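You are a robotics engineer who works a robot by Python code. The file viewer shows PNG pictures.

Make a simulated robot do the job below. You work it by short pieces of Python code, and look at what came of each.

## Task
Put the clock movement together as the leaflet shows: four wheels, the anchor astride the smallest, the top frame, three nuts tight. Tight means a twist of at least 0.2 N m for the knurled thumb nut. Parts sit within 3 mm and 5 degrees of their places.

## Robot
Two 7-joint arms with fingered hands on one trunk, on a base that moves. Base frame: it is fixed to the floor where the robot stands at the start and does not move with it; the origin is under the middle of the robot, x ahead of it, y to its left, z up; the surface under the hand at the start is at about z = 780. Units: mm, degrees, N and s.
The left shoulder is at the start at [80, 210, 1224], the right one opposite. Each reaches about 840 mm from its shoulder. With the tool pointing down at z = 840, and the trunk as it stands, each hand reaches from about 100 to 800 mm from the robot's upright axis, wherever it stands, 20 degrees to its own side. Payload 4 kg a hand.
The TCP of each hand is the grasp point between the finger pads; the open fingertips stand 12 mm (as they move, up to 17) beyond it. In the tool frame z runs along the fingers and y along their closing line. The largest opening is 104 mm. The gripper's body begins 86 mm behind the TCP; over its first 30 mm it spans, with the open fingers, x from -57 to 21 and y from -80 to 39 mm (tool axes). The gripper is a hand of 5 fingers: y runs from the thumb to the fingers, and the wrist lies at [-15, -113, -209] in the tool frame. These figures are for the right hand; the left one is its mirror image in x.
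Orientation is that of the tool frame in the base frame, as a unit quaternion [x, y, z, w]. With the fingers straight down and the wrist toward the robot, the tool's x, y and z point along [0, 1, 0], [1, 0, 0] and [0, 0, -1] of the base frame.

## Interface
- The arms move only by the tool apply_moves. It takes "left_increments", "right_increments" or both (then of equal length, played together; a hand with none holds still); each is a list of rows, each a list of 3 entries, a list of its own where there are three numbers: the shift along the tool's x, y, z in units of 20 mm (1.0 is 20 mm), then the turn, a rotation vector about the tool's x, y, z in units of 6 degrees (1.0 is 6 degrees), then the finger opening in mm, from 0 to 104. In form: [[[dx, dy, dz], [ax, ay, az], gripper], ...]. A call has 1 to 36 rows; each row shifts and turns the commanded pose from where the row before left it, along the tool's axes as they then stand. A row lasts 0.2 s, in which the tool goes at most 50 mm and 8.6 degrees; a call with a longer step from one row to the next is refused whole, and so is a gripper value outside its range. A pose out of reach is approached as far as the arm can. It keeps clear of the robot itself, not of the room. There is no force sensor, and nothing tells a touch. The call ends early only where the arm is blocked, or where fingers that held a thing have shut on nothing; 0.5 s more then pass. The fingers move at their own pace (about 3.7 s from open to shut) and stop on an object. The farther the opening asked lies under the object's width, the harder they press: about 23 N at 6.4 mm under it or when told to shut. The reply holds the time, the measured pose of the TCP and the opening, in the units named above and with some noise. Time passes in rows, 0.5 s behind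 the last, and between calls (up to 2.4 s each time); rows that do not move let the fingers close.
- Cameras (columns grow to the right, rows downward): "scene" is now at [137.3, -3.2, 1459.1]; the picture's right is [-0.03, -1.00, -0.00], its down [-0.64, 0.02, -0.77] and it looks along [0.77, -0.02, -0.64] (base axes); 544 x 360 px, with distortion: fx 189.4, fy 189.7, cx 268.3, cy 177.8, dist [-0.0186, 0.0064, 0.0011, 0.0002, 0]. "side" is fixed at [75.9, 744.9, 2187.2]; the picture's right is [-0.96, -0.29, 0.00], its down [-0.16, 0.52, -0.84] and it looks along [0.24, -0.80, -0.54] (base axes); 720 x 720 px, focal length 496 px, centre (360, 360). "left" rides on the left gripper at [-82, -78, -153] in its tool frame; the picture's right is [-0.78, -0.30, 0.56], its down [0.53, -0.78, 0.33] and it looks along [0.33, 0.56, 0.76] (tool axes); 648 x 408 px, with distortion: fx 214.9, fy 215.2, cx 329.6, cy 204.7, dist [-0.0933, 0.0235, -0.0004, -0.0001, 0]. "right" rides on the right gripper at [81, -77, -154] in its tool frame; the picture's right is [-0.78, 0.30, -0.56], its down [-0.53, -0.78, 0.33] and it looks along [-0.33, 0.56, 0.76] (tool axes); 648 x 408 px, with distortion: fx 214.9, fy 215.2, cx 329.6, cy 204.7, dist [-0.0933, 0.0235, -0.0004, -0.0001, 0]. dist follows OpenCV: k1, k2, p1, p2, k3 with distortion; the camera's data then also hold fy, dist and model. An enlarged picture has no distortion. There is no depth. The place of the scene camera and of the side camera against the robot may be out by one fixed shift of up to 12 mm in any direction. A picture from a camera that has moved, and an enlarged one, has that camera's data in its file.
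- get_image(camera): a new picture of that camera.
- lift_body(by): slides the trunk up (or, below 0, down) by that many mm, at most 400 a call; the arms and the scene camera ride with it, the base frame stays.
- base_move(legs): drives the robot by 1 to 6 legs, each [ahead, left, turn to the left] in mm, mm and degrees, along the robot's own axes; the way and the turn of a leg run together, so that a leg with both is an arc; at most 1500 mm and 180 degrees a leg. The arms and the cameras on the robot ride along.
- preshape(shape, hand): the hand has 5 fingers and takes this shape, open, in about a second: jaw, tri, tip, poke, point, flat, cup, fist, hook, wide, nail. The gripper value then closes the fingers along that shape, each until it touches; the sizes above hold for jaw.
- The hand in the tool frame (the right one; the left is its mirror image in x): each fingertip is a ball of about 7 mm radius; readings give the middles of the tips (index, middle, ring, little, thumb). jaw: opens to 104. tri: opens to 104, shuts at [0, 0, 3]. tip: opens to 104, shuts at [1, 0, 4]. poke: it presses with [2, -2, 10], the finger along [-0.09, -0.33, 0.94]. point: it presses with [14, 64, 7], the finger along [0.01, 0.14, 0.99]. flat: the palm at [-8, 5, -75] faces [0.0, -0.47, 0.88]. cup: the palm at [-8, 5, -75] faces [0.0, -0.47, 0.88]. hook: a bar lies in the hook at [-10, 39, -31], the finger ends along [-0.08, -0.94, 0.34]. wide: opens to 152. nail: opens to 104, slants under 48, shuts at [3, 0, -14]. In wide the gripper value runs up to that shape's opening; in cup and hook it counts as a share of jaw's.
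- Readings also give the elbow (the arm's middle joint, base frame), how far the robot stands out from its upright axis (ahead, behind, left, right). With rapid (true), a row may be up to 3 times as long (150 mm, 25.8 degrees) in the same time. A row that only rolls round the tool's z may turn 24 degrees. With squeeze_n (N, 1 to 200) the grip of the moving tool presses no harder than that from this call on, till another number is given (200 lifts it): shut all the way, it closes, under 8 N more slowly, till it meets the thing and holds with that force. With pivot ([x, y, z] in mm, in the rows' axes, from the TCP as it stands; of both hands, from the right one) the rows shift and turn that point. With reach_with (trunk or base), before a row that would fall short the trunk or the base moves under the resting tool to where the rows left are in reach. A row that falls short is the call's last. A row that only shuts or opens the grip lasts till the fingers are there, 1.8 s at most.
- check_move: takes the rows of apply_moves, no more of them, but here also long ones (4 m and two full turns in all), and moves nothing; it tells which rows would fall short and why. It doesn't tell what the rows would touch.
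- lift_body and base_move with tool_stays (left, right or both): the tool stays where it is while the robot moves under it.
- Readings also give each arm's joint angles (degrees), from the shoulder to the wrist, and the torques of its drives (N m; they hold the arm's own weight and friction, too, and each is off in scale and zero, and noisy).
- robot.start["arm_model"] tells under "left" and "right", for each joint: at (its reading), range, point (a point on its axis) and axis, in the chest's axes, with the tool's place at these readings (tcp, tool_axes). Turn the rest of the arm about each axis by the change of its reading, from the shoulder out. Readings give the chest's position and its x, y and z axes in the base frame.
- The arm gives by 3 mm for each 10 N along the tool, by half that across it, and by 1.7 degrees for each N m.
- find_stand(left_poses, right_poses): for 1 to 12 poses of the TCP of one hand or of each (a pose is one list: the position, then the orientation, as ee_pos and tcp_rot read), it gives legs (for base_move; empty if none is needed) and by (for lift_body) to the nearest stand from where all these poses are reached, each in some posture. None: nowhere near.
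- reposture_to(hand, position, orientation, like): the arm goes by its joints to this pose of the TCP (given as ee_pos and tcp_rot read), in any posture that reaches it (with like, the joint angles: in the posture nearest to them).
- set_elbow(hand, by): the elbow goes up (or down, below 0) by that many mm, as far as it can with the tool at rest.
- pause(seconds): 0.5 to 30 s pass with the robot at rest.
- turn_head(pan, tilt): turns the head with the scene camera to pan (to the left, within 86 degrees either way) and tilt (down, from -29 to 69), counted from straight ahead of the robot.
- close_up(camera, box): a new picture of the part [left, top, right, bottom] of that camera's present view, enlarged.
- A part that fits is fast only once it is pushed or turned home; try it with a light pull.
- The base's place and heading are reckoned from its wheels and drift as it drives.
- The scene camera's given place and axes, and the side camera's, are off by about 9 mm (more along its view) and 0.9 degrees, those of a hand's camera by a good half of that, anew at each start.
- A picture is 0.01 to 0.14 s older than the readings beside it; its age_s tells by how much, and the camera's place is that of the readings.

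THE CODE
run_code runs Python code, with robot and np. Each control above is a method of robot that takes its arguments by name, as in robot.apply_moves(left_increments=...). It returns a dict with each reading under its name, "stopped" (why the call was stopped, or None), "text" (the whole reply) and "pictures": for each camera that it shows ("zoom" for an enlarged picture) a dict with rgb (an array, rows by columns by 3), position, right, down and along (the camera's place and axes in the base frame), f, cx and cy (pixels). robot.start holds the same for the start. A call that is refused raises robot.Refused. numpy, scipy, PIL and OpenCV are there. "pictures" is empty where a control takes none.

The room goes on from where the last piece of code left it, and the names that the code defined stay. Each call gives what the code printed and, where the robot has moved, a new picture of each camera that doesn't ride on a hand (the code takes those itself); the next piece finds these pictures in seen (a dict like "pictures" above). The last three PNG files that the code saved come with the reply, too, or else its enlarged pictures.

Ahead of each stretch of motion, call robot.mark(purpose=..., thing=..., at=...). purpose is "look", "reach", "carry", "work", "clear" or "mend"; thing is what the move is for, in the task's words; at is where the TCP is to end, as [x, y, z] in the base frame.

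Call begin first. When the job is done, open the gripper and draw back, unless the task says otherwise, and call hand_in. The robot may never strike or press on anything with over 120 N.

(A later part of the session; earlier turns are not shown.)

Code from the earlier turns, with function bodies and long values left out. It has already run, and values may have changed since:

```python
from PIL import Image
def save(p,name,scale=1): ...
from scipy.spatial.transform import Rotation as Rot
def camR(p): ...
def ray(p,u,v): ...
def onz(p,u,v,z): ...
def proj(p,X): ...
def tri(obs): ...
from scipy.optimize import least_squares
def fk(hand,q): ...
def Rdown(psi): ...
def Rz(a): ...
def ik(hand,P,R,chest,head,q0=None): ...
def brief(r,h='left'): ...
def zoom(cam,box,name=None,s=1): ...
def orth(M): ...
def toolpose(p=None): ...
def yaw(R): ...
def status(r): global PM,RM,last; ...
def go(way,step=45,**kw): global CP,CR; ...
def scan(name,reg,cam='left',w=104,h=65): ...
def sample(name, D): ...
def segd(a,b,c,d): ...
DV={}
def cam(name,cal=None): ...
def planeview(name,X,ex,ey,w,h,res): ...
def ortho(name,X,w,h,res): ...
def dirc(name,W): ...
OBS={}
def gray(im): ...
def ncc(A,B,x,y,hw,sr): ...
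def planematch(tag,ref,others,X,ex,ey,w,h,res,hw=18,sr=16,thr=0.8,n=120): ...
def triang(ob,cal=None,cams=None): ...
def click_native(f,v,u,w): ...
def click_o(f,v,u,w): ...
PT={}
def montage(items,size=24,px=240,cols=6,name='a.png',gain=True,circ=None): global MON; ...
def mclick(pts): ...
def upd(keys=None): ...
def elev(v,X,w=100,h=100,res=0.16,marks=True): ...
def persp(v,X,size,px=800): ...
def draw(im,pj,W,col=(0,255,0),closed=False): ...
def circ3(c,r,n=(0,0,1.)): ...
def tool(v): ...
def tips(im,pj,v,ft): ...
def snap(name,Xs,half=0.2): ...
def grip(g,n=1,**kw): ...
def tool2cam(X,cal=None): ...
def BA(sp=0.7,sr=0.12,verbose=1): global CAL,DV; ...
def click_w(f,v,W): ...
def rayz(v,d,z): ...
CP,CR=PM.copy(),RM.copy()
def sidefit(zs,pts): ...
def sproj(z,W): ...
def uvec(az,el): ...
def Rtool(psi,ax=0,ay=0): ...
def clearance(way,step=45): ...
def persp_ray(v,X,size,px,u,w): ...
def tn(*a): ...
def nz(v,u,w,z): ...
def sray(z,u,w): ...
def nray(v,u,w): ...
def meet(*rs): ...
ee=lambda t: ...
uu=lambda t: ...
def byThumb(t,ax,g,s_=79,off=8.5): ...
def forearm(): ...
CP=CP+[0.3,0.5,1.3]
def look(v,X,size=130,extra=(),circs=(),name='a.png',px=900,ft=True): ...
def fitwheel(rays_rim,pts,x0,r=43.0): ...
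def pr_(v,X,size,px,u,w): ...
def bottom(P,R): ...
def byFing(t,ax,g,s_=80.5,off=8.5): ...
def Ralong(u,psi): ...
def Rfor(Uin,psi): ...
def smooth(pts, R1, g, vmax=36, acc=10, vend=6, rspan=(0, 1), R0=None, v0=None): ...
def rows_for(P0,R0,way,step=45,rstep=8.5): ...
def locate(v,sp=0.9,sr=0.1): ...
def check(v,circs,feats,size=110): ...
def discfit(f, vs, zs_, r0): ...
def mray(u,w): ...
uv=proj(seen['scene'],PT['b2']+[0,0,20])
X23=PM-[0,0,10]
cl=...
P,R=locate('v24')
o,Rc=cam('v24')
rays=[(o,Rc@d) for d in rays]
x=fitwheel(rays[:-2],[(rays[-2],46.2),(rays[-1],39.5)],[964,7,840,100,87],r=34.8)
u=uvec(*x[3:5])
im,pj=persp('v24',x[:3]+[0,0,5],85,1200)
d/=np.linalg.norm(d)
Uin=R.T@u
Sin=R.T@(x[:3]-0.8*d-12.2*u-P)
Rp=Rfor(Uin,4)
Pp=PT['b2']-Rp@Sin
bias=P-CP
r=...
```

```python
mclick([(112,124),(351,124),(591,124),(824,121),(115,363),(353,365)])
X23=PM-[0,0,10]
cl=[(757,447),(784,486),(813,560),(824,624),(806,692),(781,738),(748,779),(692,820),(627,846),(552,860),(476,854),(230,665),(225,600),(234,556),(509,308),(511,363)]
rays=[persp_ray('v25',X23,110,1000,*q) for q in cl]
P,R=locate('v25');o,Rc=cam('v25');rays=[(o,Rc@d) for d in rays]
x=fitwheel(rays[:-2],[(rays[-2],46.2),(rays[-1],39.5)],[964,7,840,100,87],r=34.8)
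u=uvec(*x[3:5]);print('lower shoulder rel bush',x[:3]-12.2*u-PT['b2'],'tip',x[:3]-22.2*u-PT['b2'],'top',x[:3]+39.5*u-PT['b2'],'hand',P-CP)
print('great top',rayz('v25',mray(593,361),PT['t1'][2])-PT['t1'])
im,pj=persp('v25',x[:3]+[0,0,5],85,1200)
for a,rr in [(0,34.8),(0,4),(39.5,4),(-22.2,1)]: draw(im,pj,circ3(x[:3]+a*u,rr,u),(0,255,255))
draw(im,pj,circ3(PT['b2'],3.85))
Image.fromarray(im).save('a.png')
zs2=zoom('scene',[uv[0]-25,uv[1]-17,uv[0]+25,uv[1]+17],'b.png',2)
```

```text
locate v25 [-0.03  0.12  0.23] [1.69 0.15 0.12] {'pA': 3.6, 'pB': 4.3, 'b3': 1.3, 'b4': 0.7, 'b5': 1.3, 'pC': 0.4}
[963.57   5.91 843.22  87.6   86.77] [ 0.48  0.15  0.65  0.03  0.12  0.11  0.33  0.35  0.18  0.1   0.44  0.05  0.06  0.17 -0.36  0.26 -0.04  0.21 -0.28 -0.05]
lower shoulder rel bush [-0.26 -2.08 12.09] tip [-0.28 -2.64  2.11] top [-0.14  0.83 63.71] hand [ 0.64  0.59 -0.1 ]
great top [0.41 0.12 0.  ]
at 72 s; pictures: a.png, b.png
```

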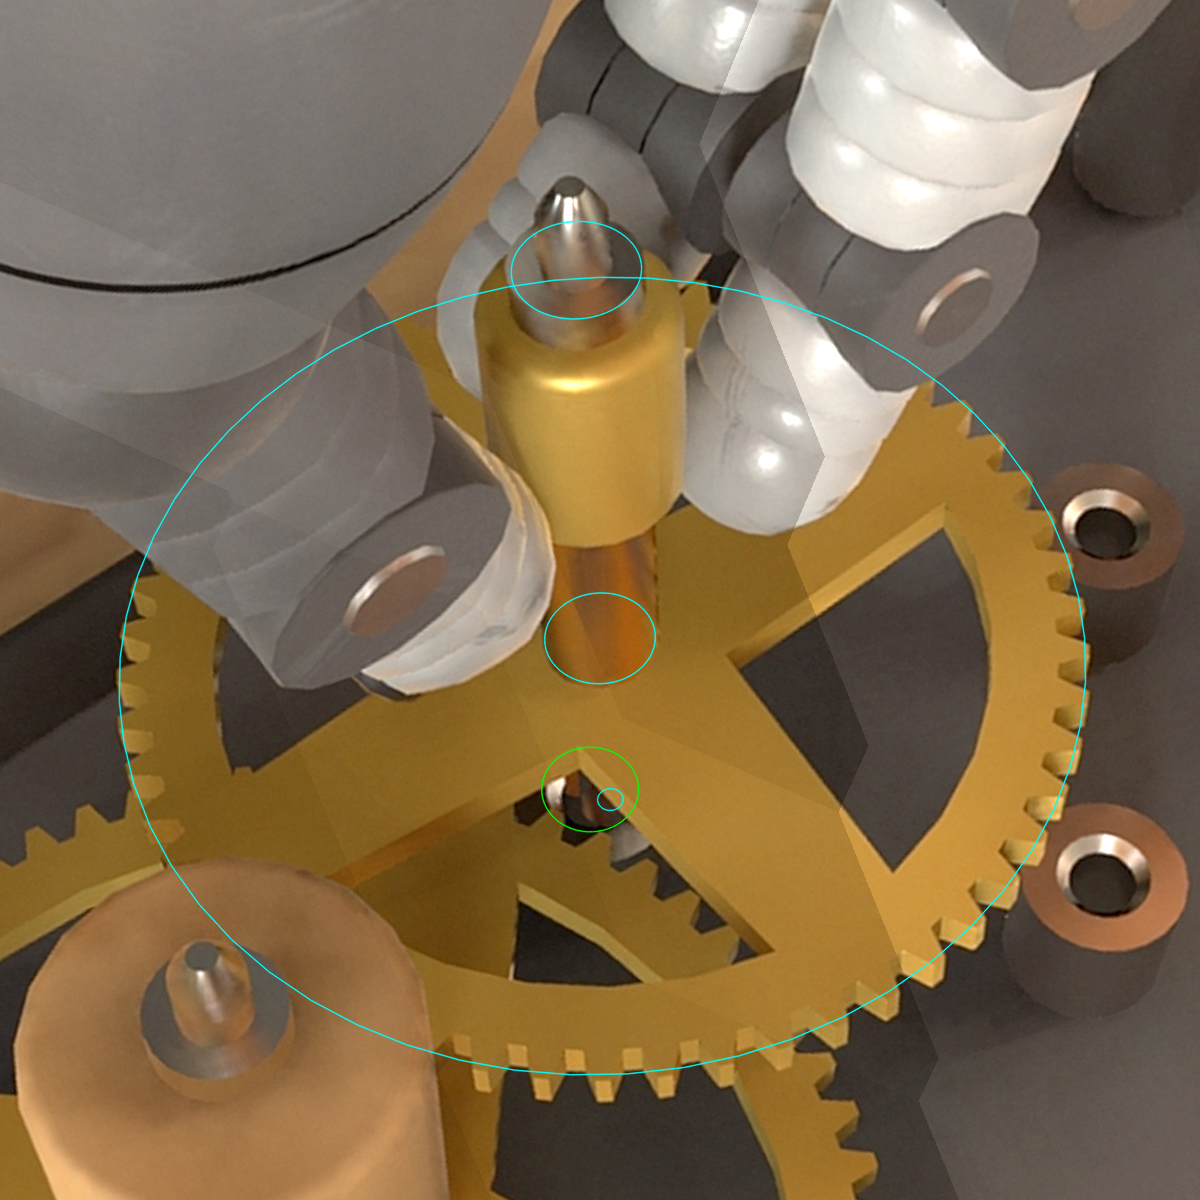

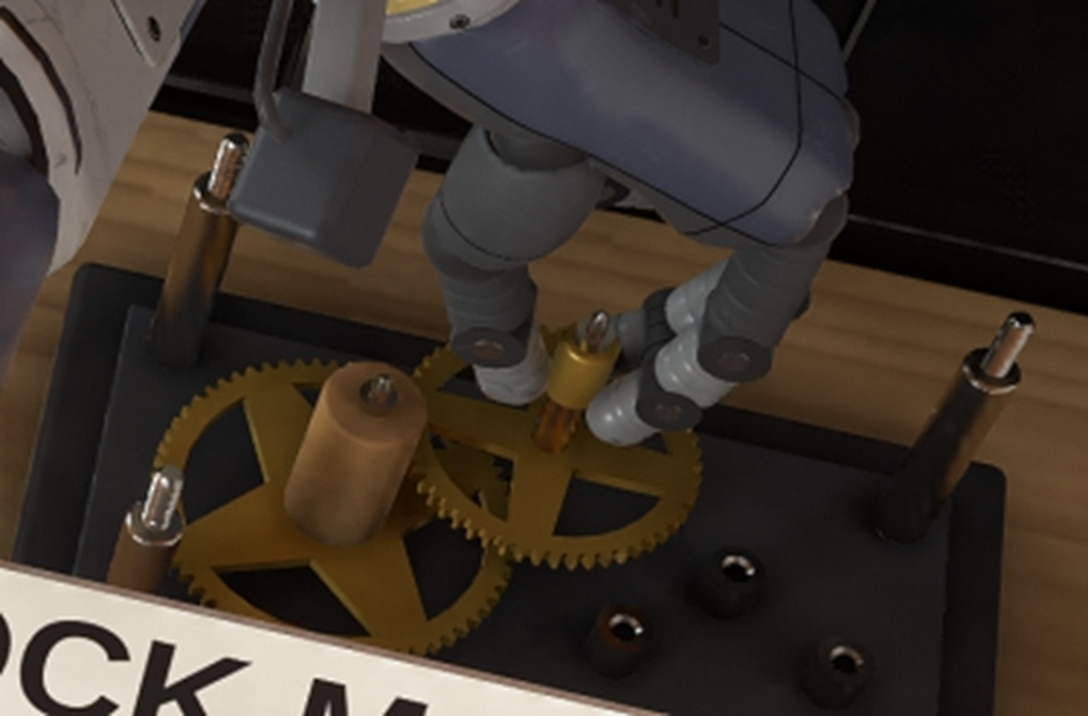

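```python
rc=[Rc.T@d for o_,d in rays]
BA(0.9,0.15);upd(['w2','w3','anch','esc','sock1','b1','b2','b3','b4','b5','pA','pB','pC']);PT['t1']=PT['b1']+[0,0,51.7]
o,Rc=cam('v25');rays=[(o,Rc@d) for d in rc];P,R=tool('v25')
x=fitwheel(rays[:-2],[(rays[-2],46.2),(rays[-1],39.5)],[964,7,840,100,87],r=34.8)
u=uvec(*x[3:5]);tip=x[:3]-22.2*u-PT['b2'];print('tip',tip,'hand',P-CP)
```

```text
median res mrad 0.16 n 389 rot deg (tool) [-0.12  0.36 -0.34] shift tool [ 6.39  1.76 -4.74] +- [0.5  0.51 0.97]
  v0 [-0.01 -0.04 -0.05] [-0.16 -0.2  -0.14]
  v1 [-0.03  0.03 -0.02] [-0.54  0.57 -0.31]
  v2 [-0.   -0.02 -0.02] [-0.34  0.16  0.77]
  v3 [ 0.04  0.07 -0.08] [ 0.23 -0.28  0.28]
  v5 [ 0.01 -0.02 -0.  ] [-0.09  0.41 -0.46]
  v6 [ 0.07 -0.01  0.04] [-1.2  -0.83  0.21]
  v7 [ 0.02  0.04 -0.06] [ 0.35 -0.11 -0.03]
  v17 [-0.03 -0.11 -0.01] [-0.34  0.85  0.  ]
  v20 [-0.1  -0.1  -0.05] [ 0.3  -0.49 -0.27]
  v21 [-0.12 -0.07 -0.07] [ 0.26 -0.37 -0.11]
  v22 [-0.01  0.08 -0.07] [ 1.1   0.35 -0.57]
  v23 [0.03 0.07 0.2 ] [-0.26  0.1  -0.19]
  v24 [0.1  0.11 0.15] [0.29 0.23 0.88]
  v25 [0.06 0.02 0.11] [ 0.42 -0.38 -0.07]
w2 [691.87 -60.52 858.02] res [1.24 1.4  0.53 0.71]
w3 [ 456.76 -128.5   859.3 ] res [1.55 0.55 0.28]
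anch [ 625.53 -146.01  858.68] res [1.07 0.05 0.38 0.96 0.8  0.47 0.29]
esc [ 695.16 -151.07  858.79] res [0.22 1.36 0.78 0.51 0.7  0.3  1.21]
sock1 [ 551.24 -135.27  807.65] res [0.18 0.14]
b1 [917.83 -10.31 818.87] res [0.29 0.28 0.11 0.51 0.12 0.19]
b2 [963.37   7.18 818.68] res [0.12 0.25 0.34 0.23 0.17]
b3 [987.01 -25.87 818.92] res [0.05 0.2  0.14 0.22 0.12 0.32 0.2  0.58 0.33 0.35 0.3 ]
b4 [1012.42   -3.82  818.86] res [0.31 0.29 0.33 0.19 0.3  0.1  0.28 0.2  0.1 ]
b5 [1037.06  -23.93  818.83] res [0.1  0.29 0.09 0.19 0.13 0.08 0.09 0.14 0.22 0.08 0.11]
pA [871.86 -55.11 890.19] res [0.48 0.5  0.16 0.47 1.1  0.13 0.56 0.49 0.27 0.38 0.43 0.88]
pB [878.65  40.6  889.9 ] res [0.49 0.75 0.18 0.48 0.07 0.13 0.15 0.55 0.54 1.47]
pC [1053.51   25.82  890.37] res [0.56 0.75 0.23 0.73 0.09 0.08 0.73 0.1  0.66 0.37 0.42]
[963.08   5.86 842.77  88.59  86.87] [ 0.51  0.09  0.62  0.03  0.12  0.14  0.31  0.34  0.15  0.05  0.46  0.09  0.11  0.14 -0.38  0.28 -0.04  0.2  -0.26 -0.05]
tip [-0.32 -2.53  1.92] hand [-0.19  0.14 -0.01]
at 72 s; pictures: none, as the robot has not moved
```

```python
Uin=R.T@u;Sin=R.T@(x[:3]-12.2*u-P)
r=go([(CP+[0.4,2.6,0],CR,4),(CP+[0.4,2.6,-0.5],CR,4),(CP+[0.4,2.6,-5.5],CR,4,1.7)])
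check('v26',[(12.2,34.8),(51.7,4)],('b3','b4','b5','pA','pB','pC','t1'));print(r['left_fingertips'])
```

```text
t 73.6 stop None | cam-tcp [962.4   12.28 863.91] yaw 4.08 z-tilt [2.25 1.46] | read [961.4, 13.1, 863.2] open 3.1 
   q [29.8, 44.1, 4.5, 27.5, 38.8, -63.1, -89.0] tq [-0.16, 13.57, -0.37, 4.95, 0.96, 0.12, 0.01] elbow [769.3, -270.6, 1146.7] chest [800.2, -660.1, 1374.4]
   cmd [962.58  11.07 863.04] err [-0.18  1.21  0.87]
[[-8.3, 9.9, 3.6], [8.7, 6.9, 3.9], [25.5, -6.5, -59.9], [35.7, -6.6, -66.6], [0.0, -12.3, 4.2]]
at 74 s; pictures: scene, side, b.png, a.png
```

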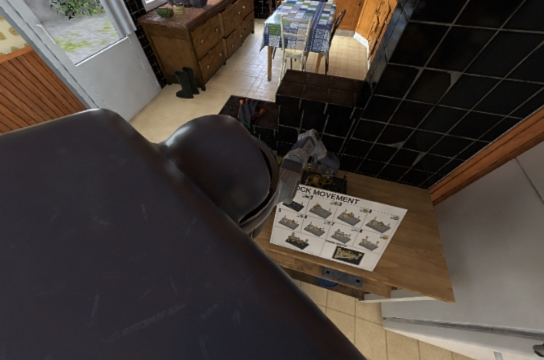

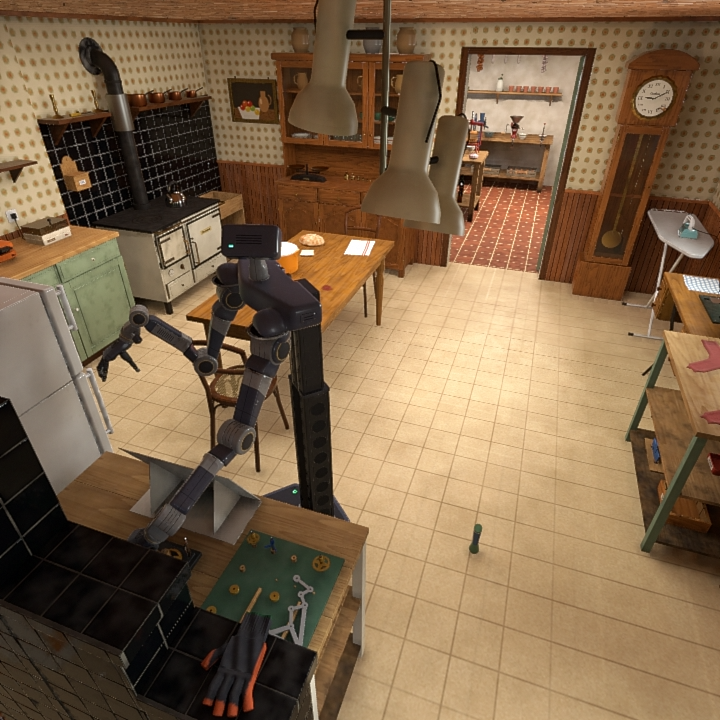

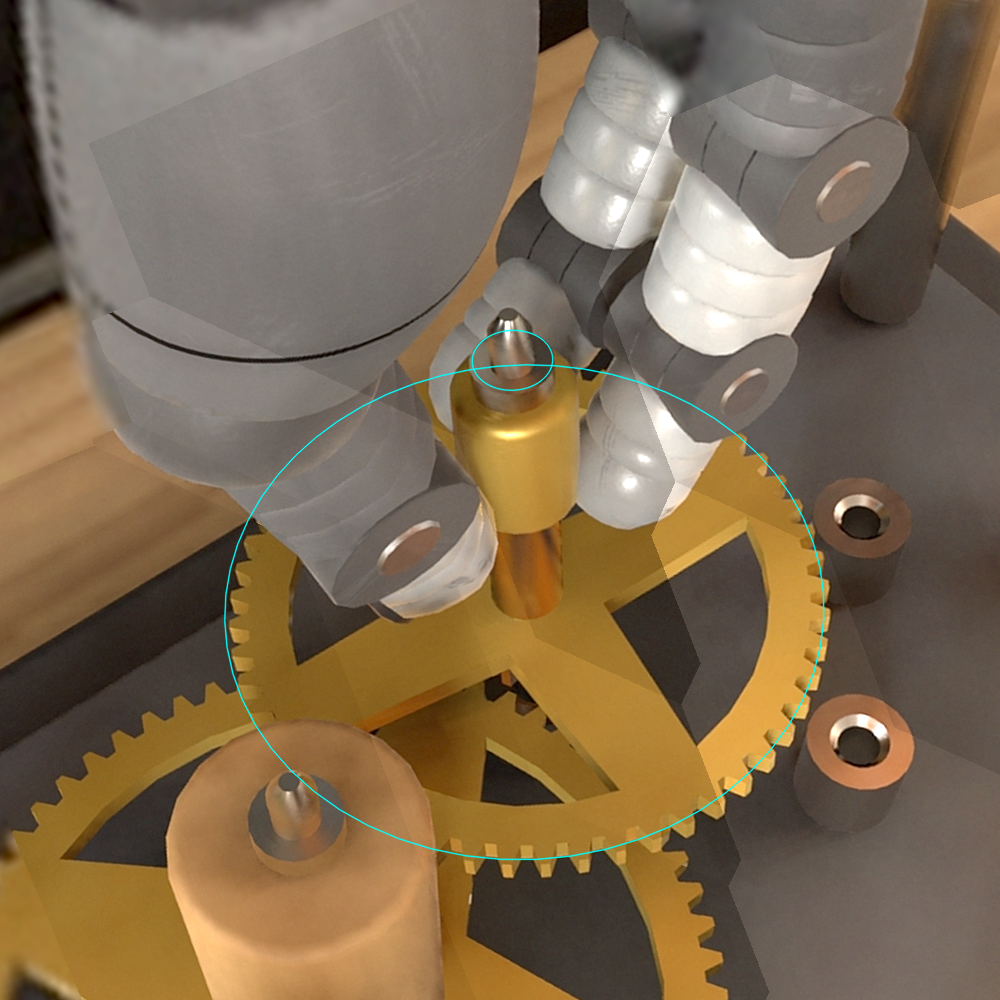

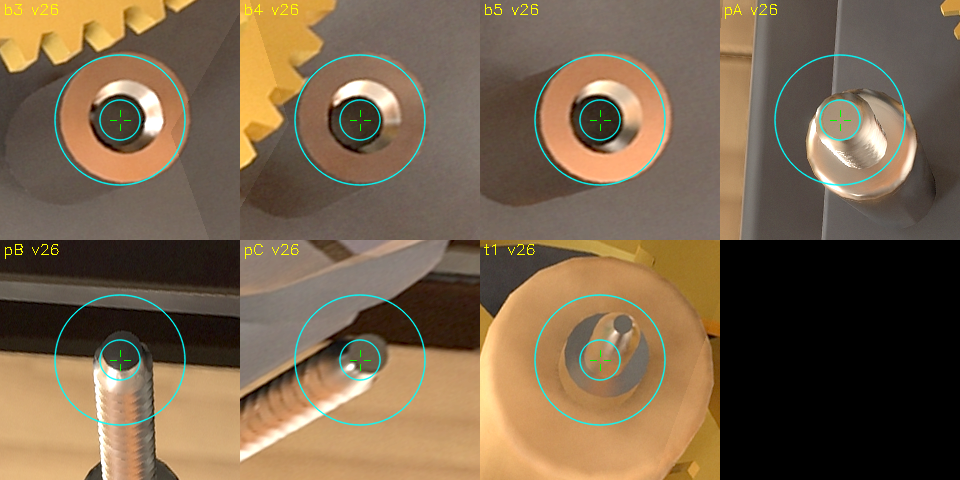

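```python
robot.mark(purpose='carry',thing='second wheel',at=(CP+[0,-2.8,-7]).tolist())
r=go([(CP+[0,-1.8,-0.7],CR,4),(CP+[0,-2.8,-4],CR,4,1.7)])
if r['left_joint torques'][3]>4.4:
    r=go([(CP+[0,0,-3],CR,4,1.5)])
check('v27',[(12.2,34.8),(51.7,4)],('b3','b4','b5','pA','pB','pC','t1'));print(r['left_fingertips'])
```

```text
t 74.9 stop None | cam-tcp [962.99   9.58 858.18] yaw 4.00 z-tilt [2.47 1.5 ] | read [961.7, 9.8, 858.2] open 4.7 
   q [29.6, 43.6, 4.6, 27.4, 39.0, -62.6, -89.4] tq [-0.52, 13.39, -0.28, 4.81, 1.03, 0.1, -0.02] elbow [766.1, -269.3, 1146.8] chest [800.2, -660.1, 1374.4]
   cmd [962.58   8.27 859.04] err [ 0.41  1.31 -0.86]
t 75.9 stop None | cam-tcp [962.91   8.76 855.89] yaw 3.98 z-tilt [2.31 1.57] | read [962.9, 9.8, 854.7] open 4.9 
   q [29.6, 43.9, 4.7, 26.2, 39.2, -61.9, -90.1] tq [-0.53, 12.89, -0.25, 4.62, 0.93, 0.1, -0.02] elbow [763.9, -268.8, 1145.5] chest [800.2, -660.1, 1374.4]
   cmd [962.58   8.27 856.04] err [ 0.33  0.49 -0.15]
[[-8.3, 9.9, 3.6], [9.1, 6.0, 3.8], [25.0, -7.2, -56.3], [35.9, -7.9, -63.5], [0.0, -12.8, 2.6]]
at 76 s; pictures: scene, side, b.png, a.png
```

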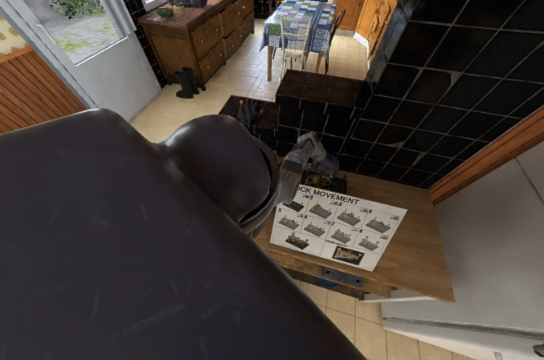

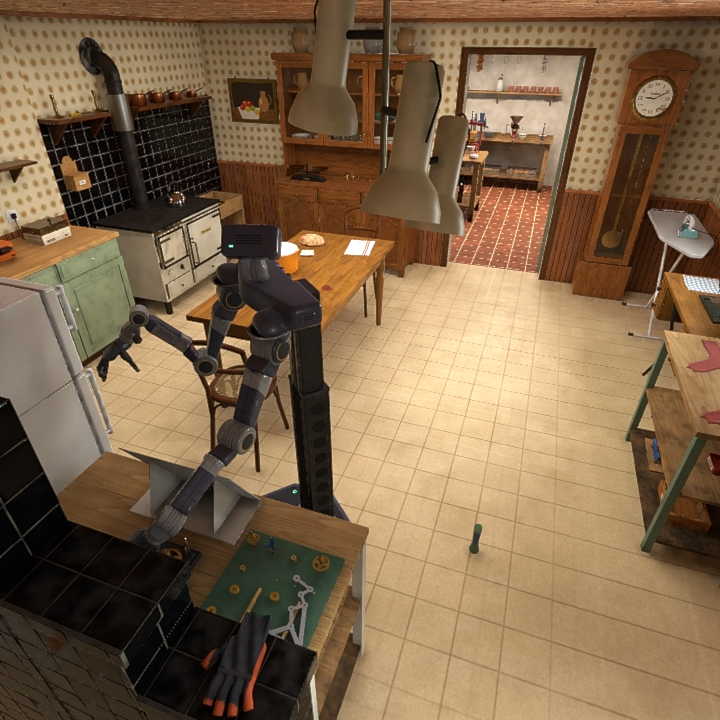

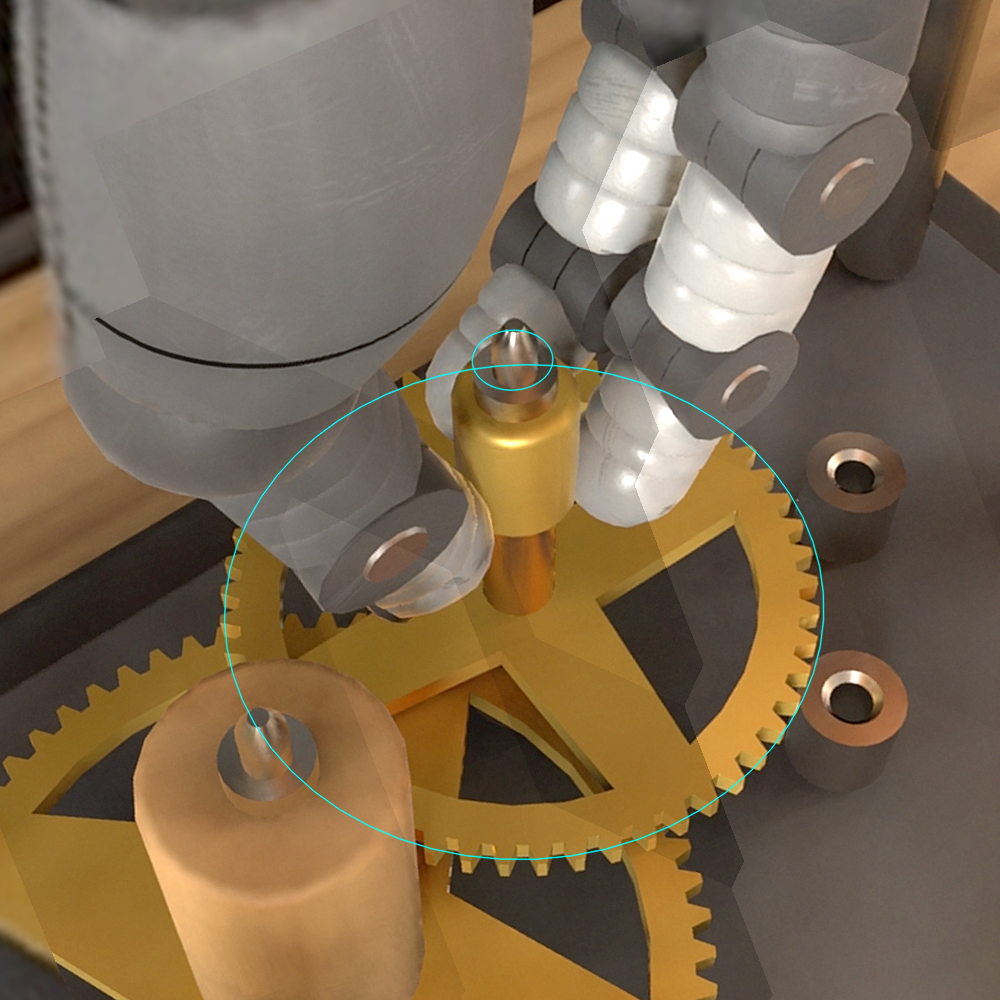

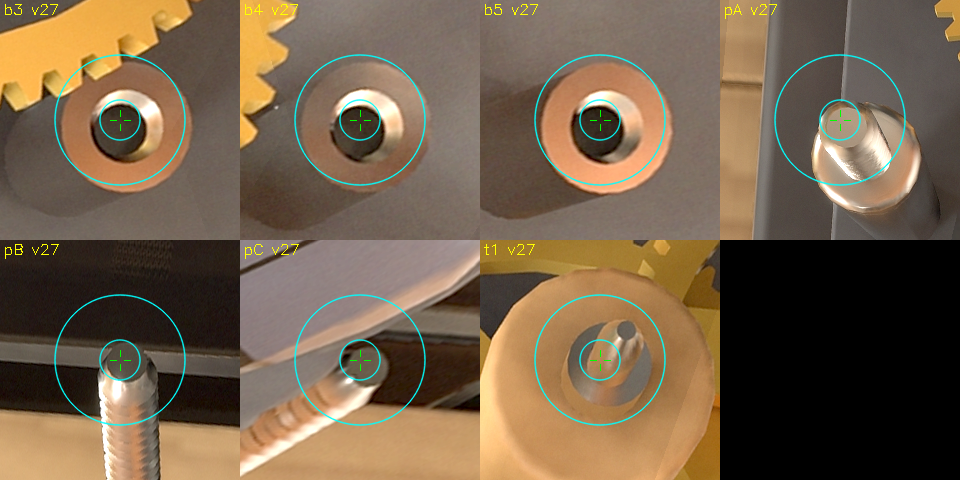

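```python
robot.mark(purpose='clear',thing='second wheel',at=[945,0,925])
r=go([(CP,CR,19)]+smooth([CP,CP+[0,0,35],(948,0,925)],Rdown(5),19,vmax=30,acc=10,vend=6))
for i in range(1,6): PT[f't{i}']=PT[f'b{i}']+[0,0,51.7]
def over(v,n,name='b.png'):
    snap(v,[PT['t1'],PT['t2'],PT['b1'],PT['b3'],PT['b5'],PT['t5'],PT['pA'],PT['pB'],PT['pC']])
    montage([(f't{i}' if i<=n else f'b{i}',v) for i in range(1,6)]+[(f,v) for f in ('pA','pB','pC')],px=240,cols=4,circ=[2,4,6.5])
    im,pj=persp(v,PT['b2']+[10,-12,25],170,1000);Image.fromarray(im).save(name)
over('v28',2)
```

```text
t 78.5 stop None | cam-tcp [947.87  -0.32 925.07] yaw 4.96 z-tilt [-0.04  0.21] | read [947.7, 1.0, 924.0] open 19.1 
   q [30.3, 39.3, 2.6, 47.8, 34.2, -76.1, -76.5] tq [-0.12, 12.54, -0.43, 4.49, 0.89, 0.23, -0.02] elbow [757.3, -289.6, 1132.7] chest [800.1, -660.3, 1374.4]
   cmd [948.   0. 925.] err [-0.13 -0.32  0.07]
at 78 s; pictures: scene, side, a.png, b.png
```

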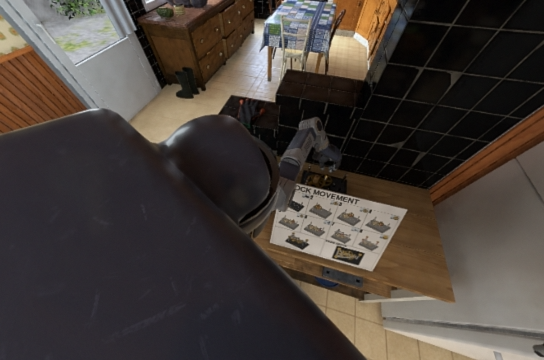

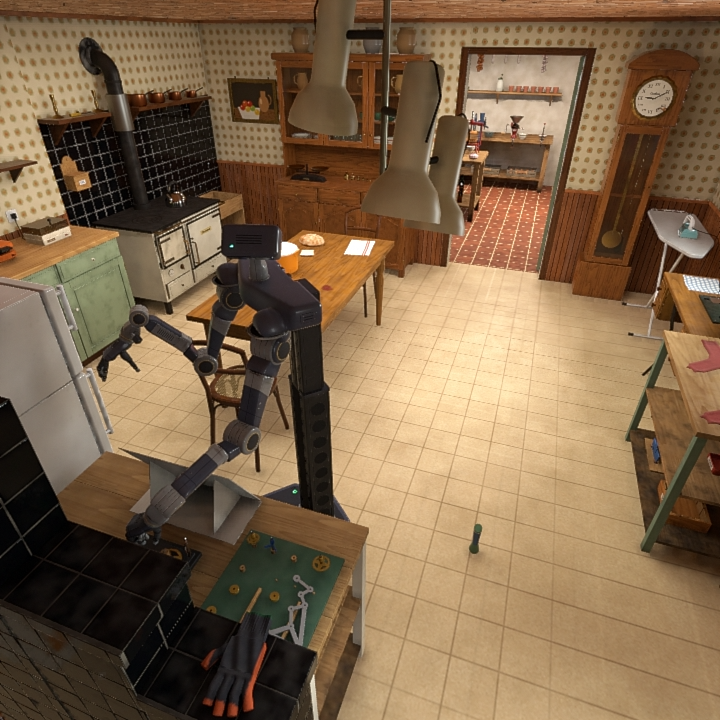

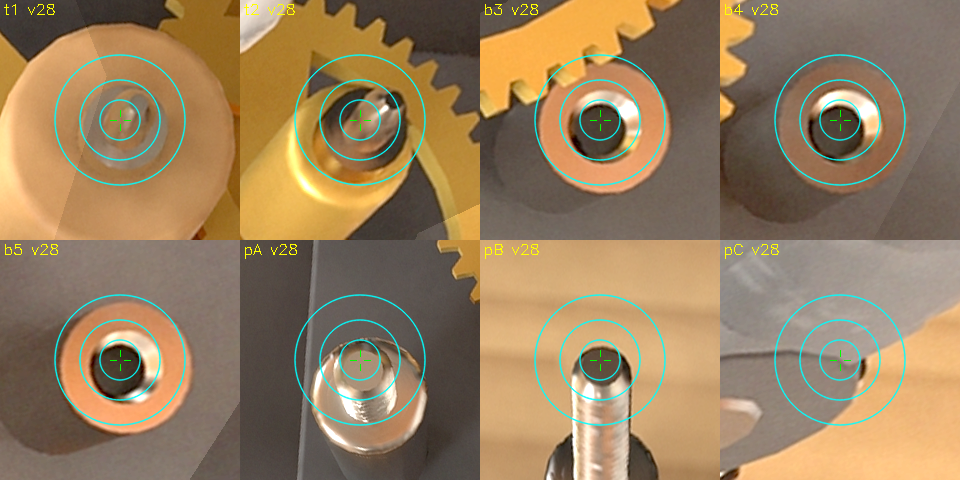

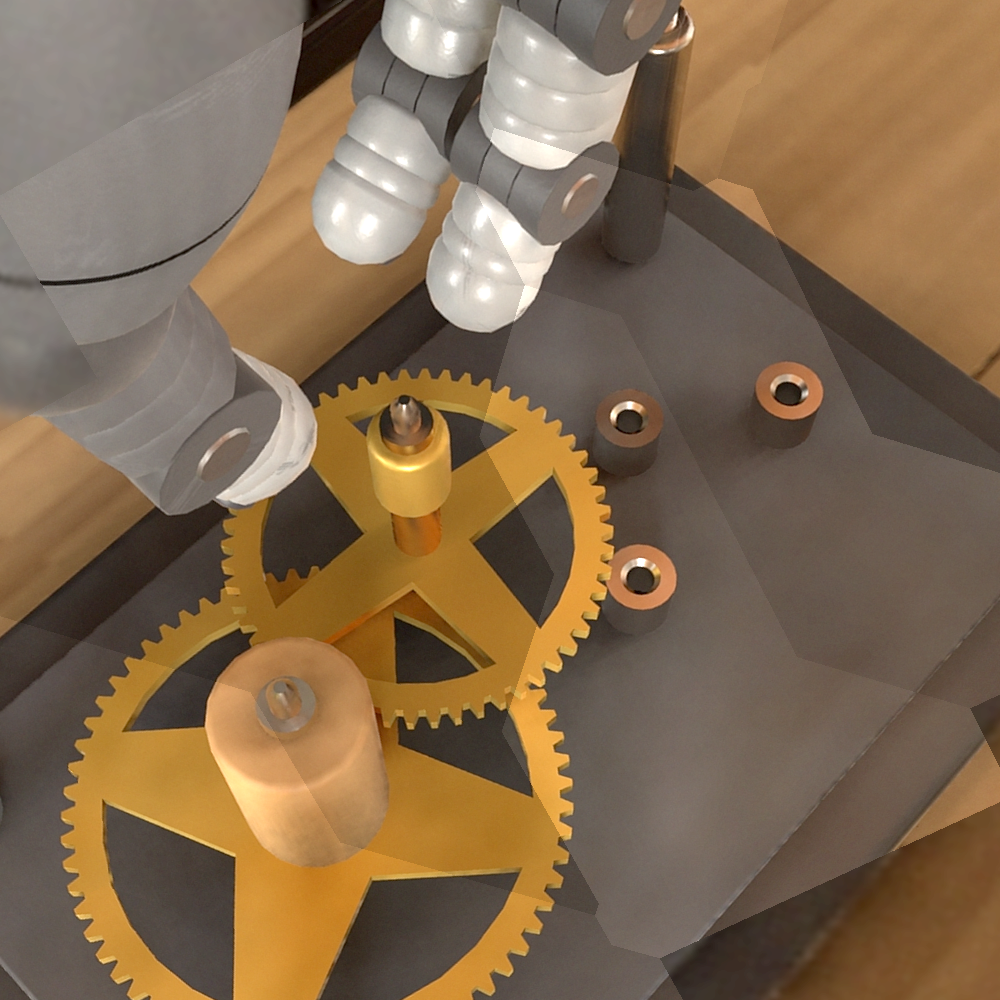

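```python
mclick([(124,127),(365,128),(604,127),(845,127),(125,367),(360,364),(601,366)])
def locate(v,sp=0.9,sr=0.15,skip=()):
    F=[k for k in OBS if v in OBS[k] and k in PT and k not in skip]
    def f(x):
        DV[v]=np.r_[x[:3]/1000,x[3:]];o,R=cam(v)
        return np.r_[np.concatenate([np.cross(R@OBS[k][v],(PT[k]-o)/np.linalg.norm(PT[k]-o))*1000/0.6 for k in F]),x[:3]/(sr*17.5),x[3:]/sp]
    s=least_squares(f,np.zeros(6));r=f(s.x);print('locate',v,np.degrees(DV[v][:3]),DV[v][3:],dict(zip(F,np.linalg.norm(r[:-6].reshape(-1,3),axis=1).round(1).tolist())))
    return tool(v)
locate('v28')
Rg=Rdown(40);G=np.r_[PT['w3'][:2],850.5]-Rg@[-1.2,1.0,0]
way=smooth([CP,(800,-30,932),(560,-105,925),G+[14,3,55],G+[0,0,32],G],Rg,28,vmax=44,acc=12,vend=6,rspan=(0.3,0.85))
o=clearance(way)
robot.mark(purpose='reach',thing='third wheel',at=G.tolist())
r=go(way)
look('v29',G-[0,0,10],110,circs=[(PT['w3'],4),(np.r_[PT['w3'][:2],825],27.6)],extra=[PT['esc'],PT['anch'],PT['pA'],PT['sock1'],PT['fC']],px=1000,name='b.png')
montage([(f,'v29') for f in ('w3','esc','anch','sock1','pA','pC','fC','f5')],px=240,cols=4,circ=[2,4,6.5])
```

```text
locate v28 [0.05 0.1  0.09] [ 0.27  0.4  -0.18] {'pA': 1.5, 'pB': 1.2, 'b3': 0.2, 'b4': 0.3, 'b5': 0.5, 't1': 1.4, 't2': 1.6}
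16 rows; min forearm 86 min cam 94 max ik err 0 min elbow angle 43
t 82.1 stop None | cam-tcp [ 454.85 -126.95  850.75] yaw 39.98 z-tilt [ 0.03 -0.13] | read [457.1, -125.4, 851.1] open 27.3 
   q [89.6, 33.8, 21.1, 43.4, 22.8, -89.1, -112.8] tq [0.36, 10.77, -0.89, 3.9, 0.76, -0.22, -0.04] elbow [610.7, -340.6, 1116.0] chest [797.9, -660.3, 1376.4]
   cmd [ 455.23 -128.22  850.5 ] err [-0.38  1.27  0.25]
at 82 s; pictures: scene, side, b.png, a.png
```

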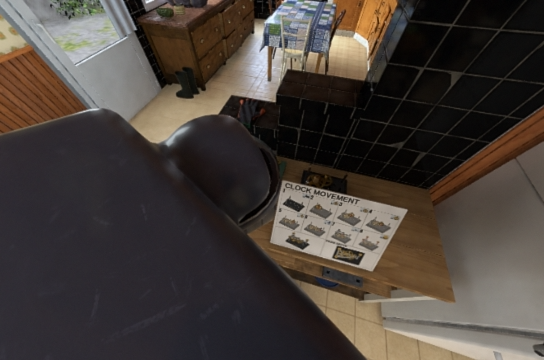

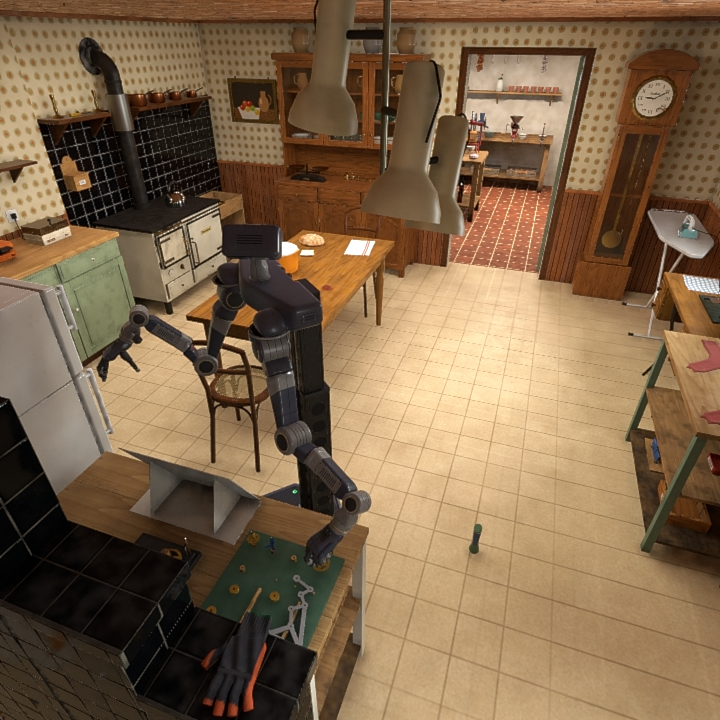

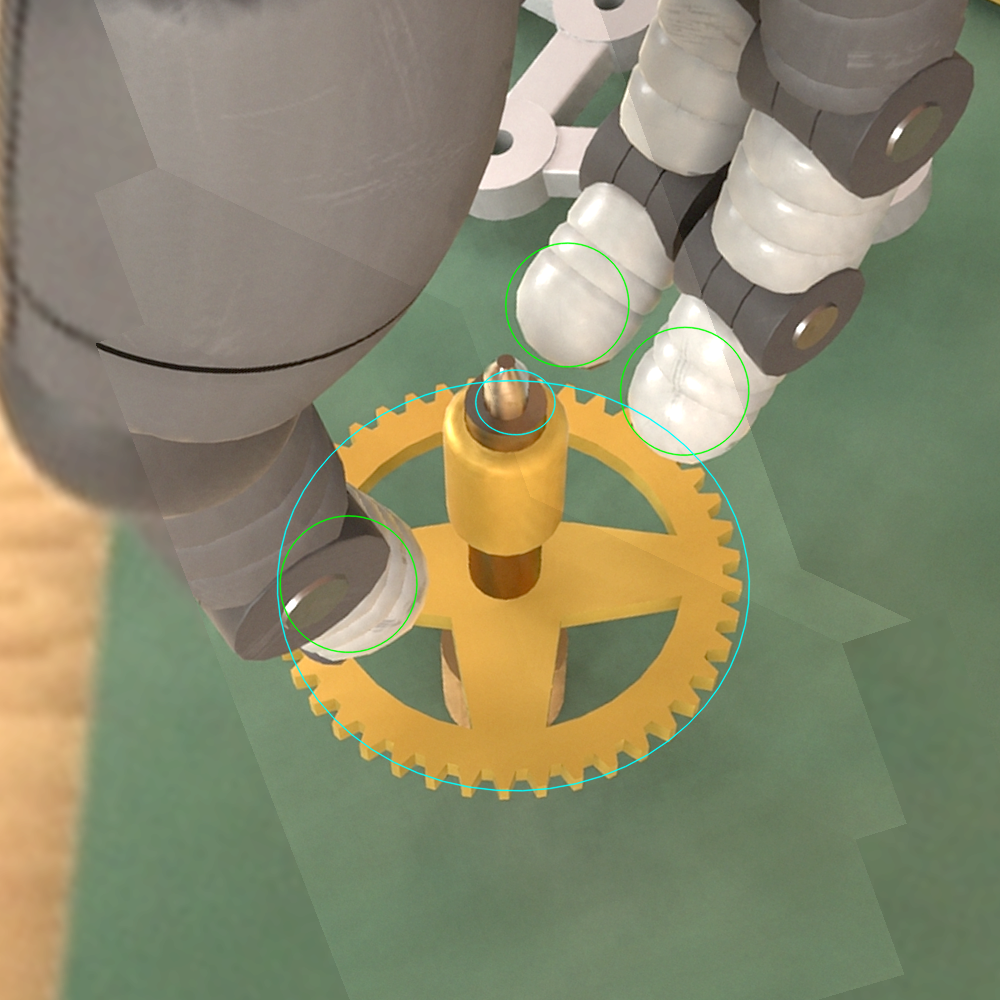

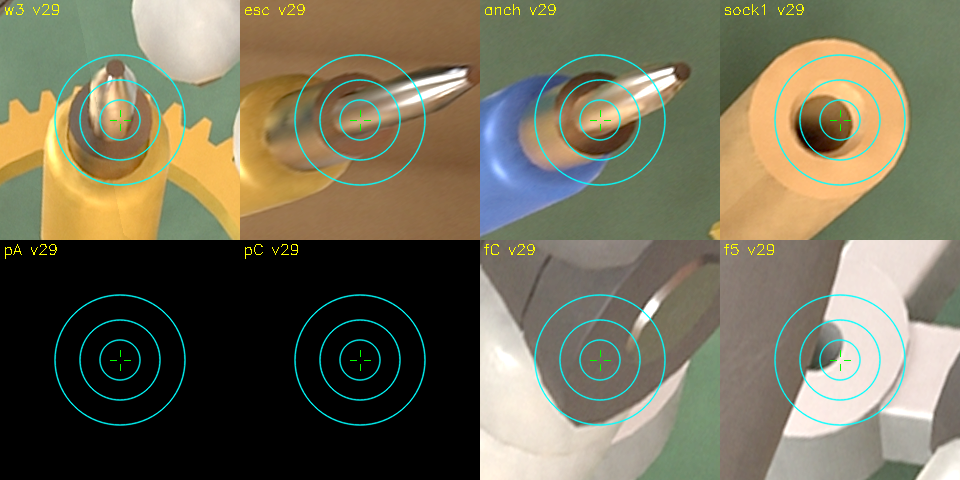

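```python
mclick([(110,122),(355,113),(597,114),(829,119)]);P,R=locate('v29');print(R.T@(PT['w3']-P))
r=grip(0,1)
look('v30',G-[0,0,10],110,circs=[(PT['w3'],4),(np.r_[PT['w3'][:2],825],27.6)],extra=[PT['esc'],PT['anch'],PT['sock1']],px=1000,name='b.png')
montage([(f,'v30') for f in ('w3','esc','anch','sock1')],px=240,cols=4,circ=[2,4,6.5])
```

```text
locate v29 [ 0.02  0.02 -0.2 ] [ 0.73  0.3  -0.29] {'w3': 0.5, 'anch': 1.4, 'esc': 0.2, 'sock1': 1.4}
[-2.   -0.57 -8.78]
t 83.8 stop None | cam-tcp [ 451.36 -128.9   850.62] yaw 40.06 z-tilt [-0.09 -0.19] | read [453.5, -128.0, 850.1] open 2.0 
   q [89.8, 33.8, 21.2, 43.4, 22.7, -89.1, -113.0] tq [-2.33, 10.52, -1.08, 3.64, 1.86, -0.15, 0.03] elbow [612.0, -342.2, 1115.7] chest [797.3, -661.7, 1375.4]
   tips [[-8.1, 0.7, 1.7], [12.1, 1.3, 1.4], [24.3, -6.8, -61.0], [35.9, -7.4, -67.1], [1.3, -0.6, -1.1]]
at 84 s; pictures: scene, side, b.png, a.png
```

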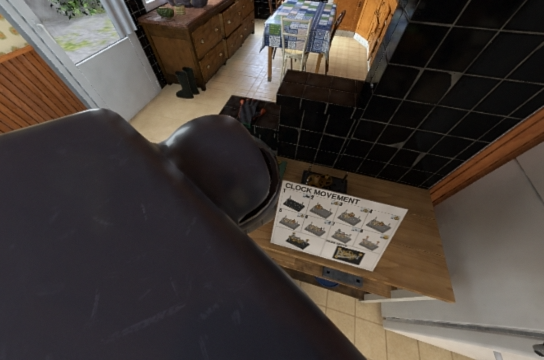

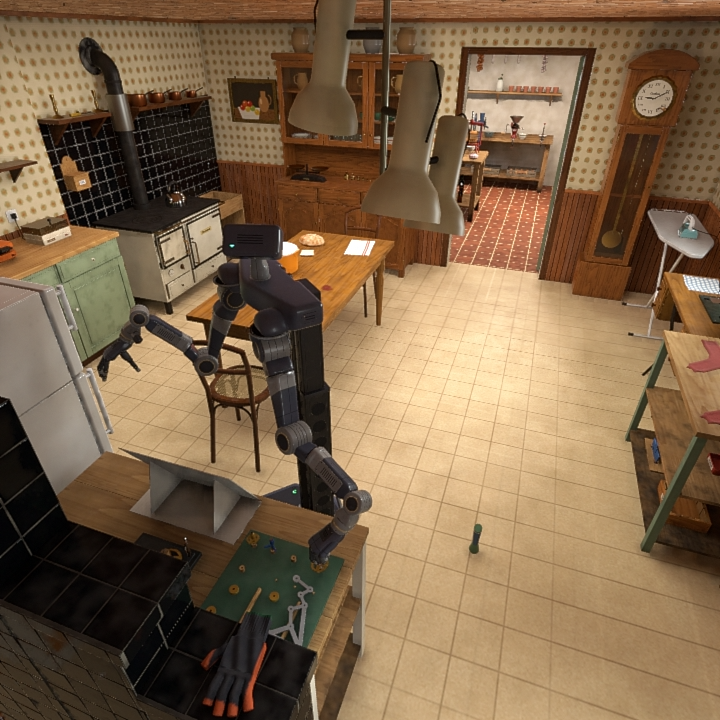

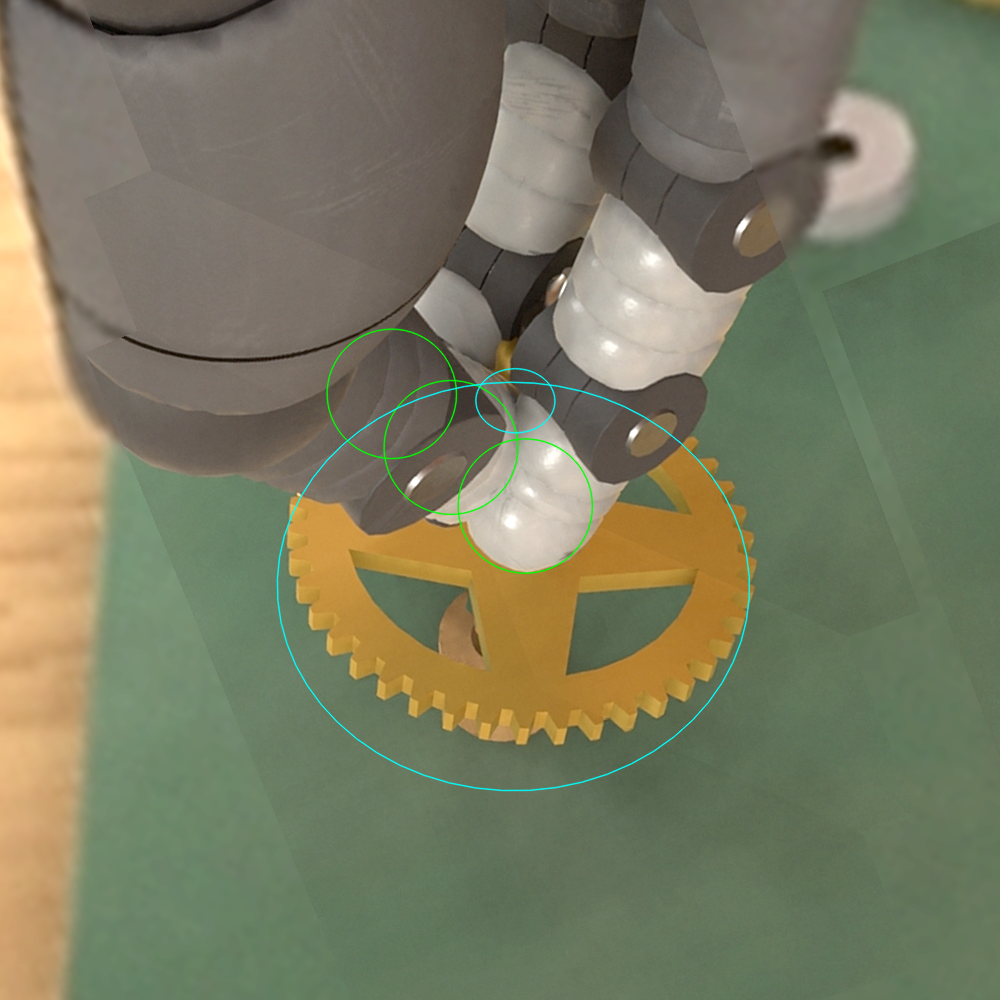

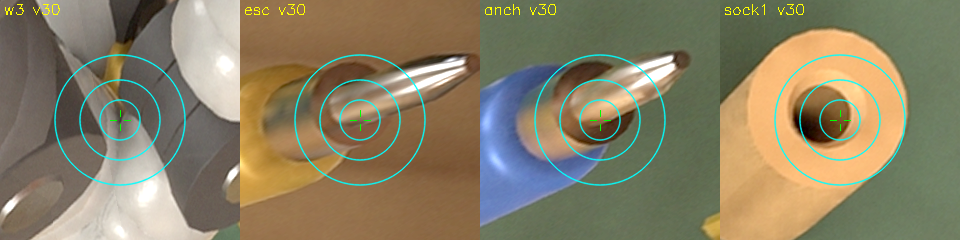

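```python
z_=zoom('side',[285,525,355,595],'a.png',1.4)
mclick([(357,102),(596,103),(827,110)]);X23=G-[0,0,10]
cl=[(694,440),(715,462),(732,484),(752,533),(748,590),(727,640),(682,682),(625,707),(558,727),(522,728),(485,724),(415,703),(383,685),(332,637),(298,582),(289,528)]
rays=[persp_ray('v30',X23,110,1000,*q) for q in cl]
P,R=locate('v30');o,Rc=cam('v30');rays=[(o,Rc@d) for d in rays]
x=fitwheel(rays,[],[460,-125,825,60,72],r=27.6);u=uvec(*x[3:5]);S0=np.r_[PT['w3'][:2],807.5]
print('shoulder rel socket',x[:3]-17.7*u-S0,'tip',x[:3]-27.7*u-S0,'collar in tool',R.T@(x[:3]+22*u-P),'hand',P-CP)
```

```text
locate v30 [ 0.03  0.   -0.23] [ 1.18 -0.42 -0.79] {'anch': 1.1, 'esc': 0.2, 'sock1': 1.0}
[ 460.22 -123.13  823.25   57.18   80.95] [0.14 0.09 0.15 0.34 0.04 0.08 0.17 0.54 0.15 0.22 0.2  0.21 0.06 0.33 0.1  0.11]
shoulder rel socket [ 1.95  3.03 -1.73] tip [  1.09   1.71 -11.6 ] collar in tool [ 1.12 12.81  4.87] hand [-2.24 -1.05 -0.61]
at 84 s; pictures: a.png
```

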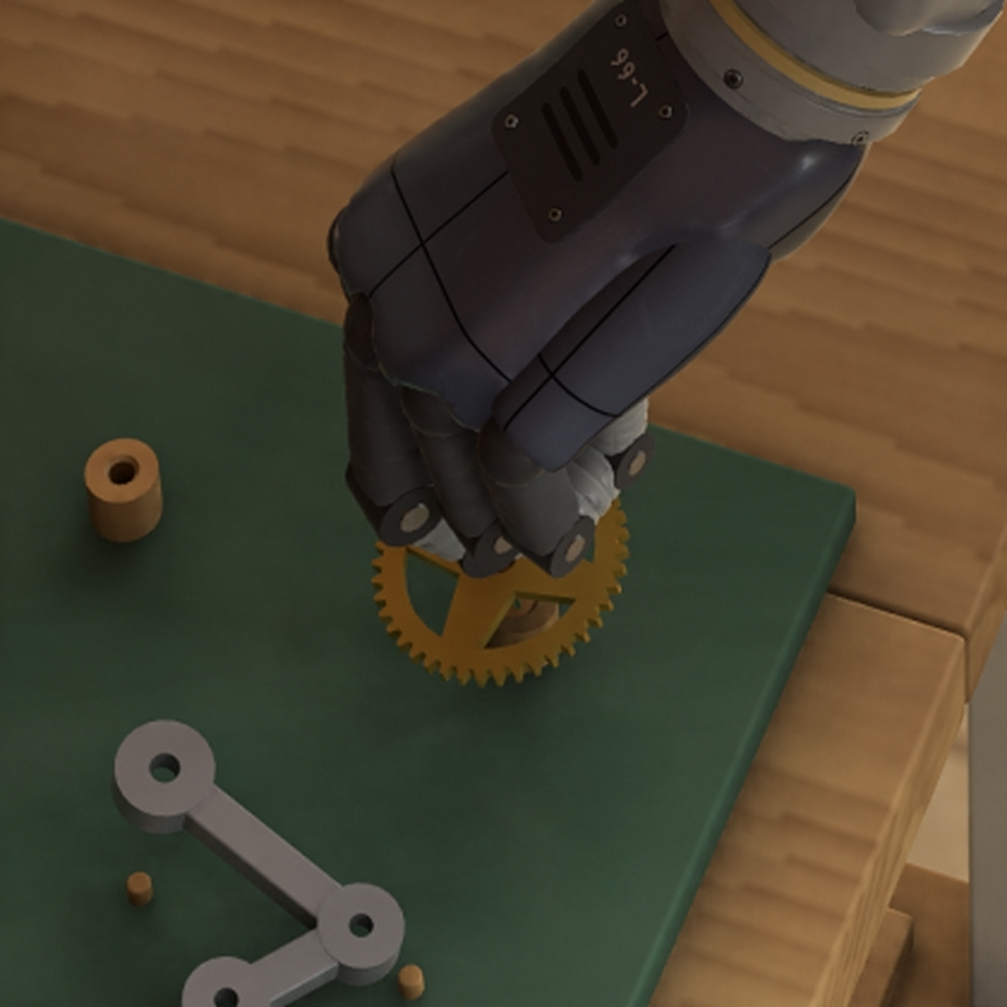

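```python
robot.mark(purpose='mend',thing='third wheel',at=(CP+CR@[0,-12,0]).tolist())
r=go([(CP+CR@[-1.5,-12,0],CR,0,4)]);print(r['left_fingertips'])
look('v31',G-[0,0,10],110,circs=[(PT['w3'],4),(np.r_[PT['w3'][:2],825],27.6)],px=1000,name='b.png');z_=zoom('side',[285,525,355,595],'a.png',1)
```

```text
t 85.1 stop None | cam-tcp [ 447.21 -136.56  849.88] yaw 39.92 z-tilt [-0.03 -0.16] | read [446.6, -134.2, 849.5] open 0.1 
   q [91.3, 34.2, 21.1, 42.8, 22.3, -89.8, -114.2] tq [-0.5, 10.02, -1.0, 4.25, 0.94, -0.34, 0.04] elbow [607.3, -343.7, 1118.2] chest [798.2, -661.2, 1375.0]
   cmd [ 447.   -137.08  850.5 ] err [ 0.22  0.53 -0.62]
[[-9.3, -2.2, 2.0], [10.8, -4.8, -1.3], [24.8, -4.1, -65.8], [36.9, -6.2, -71.2], [-1.5, 8.0, -4.2]]
at 85 s; pictures: scene, side, b.png, a.png
```

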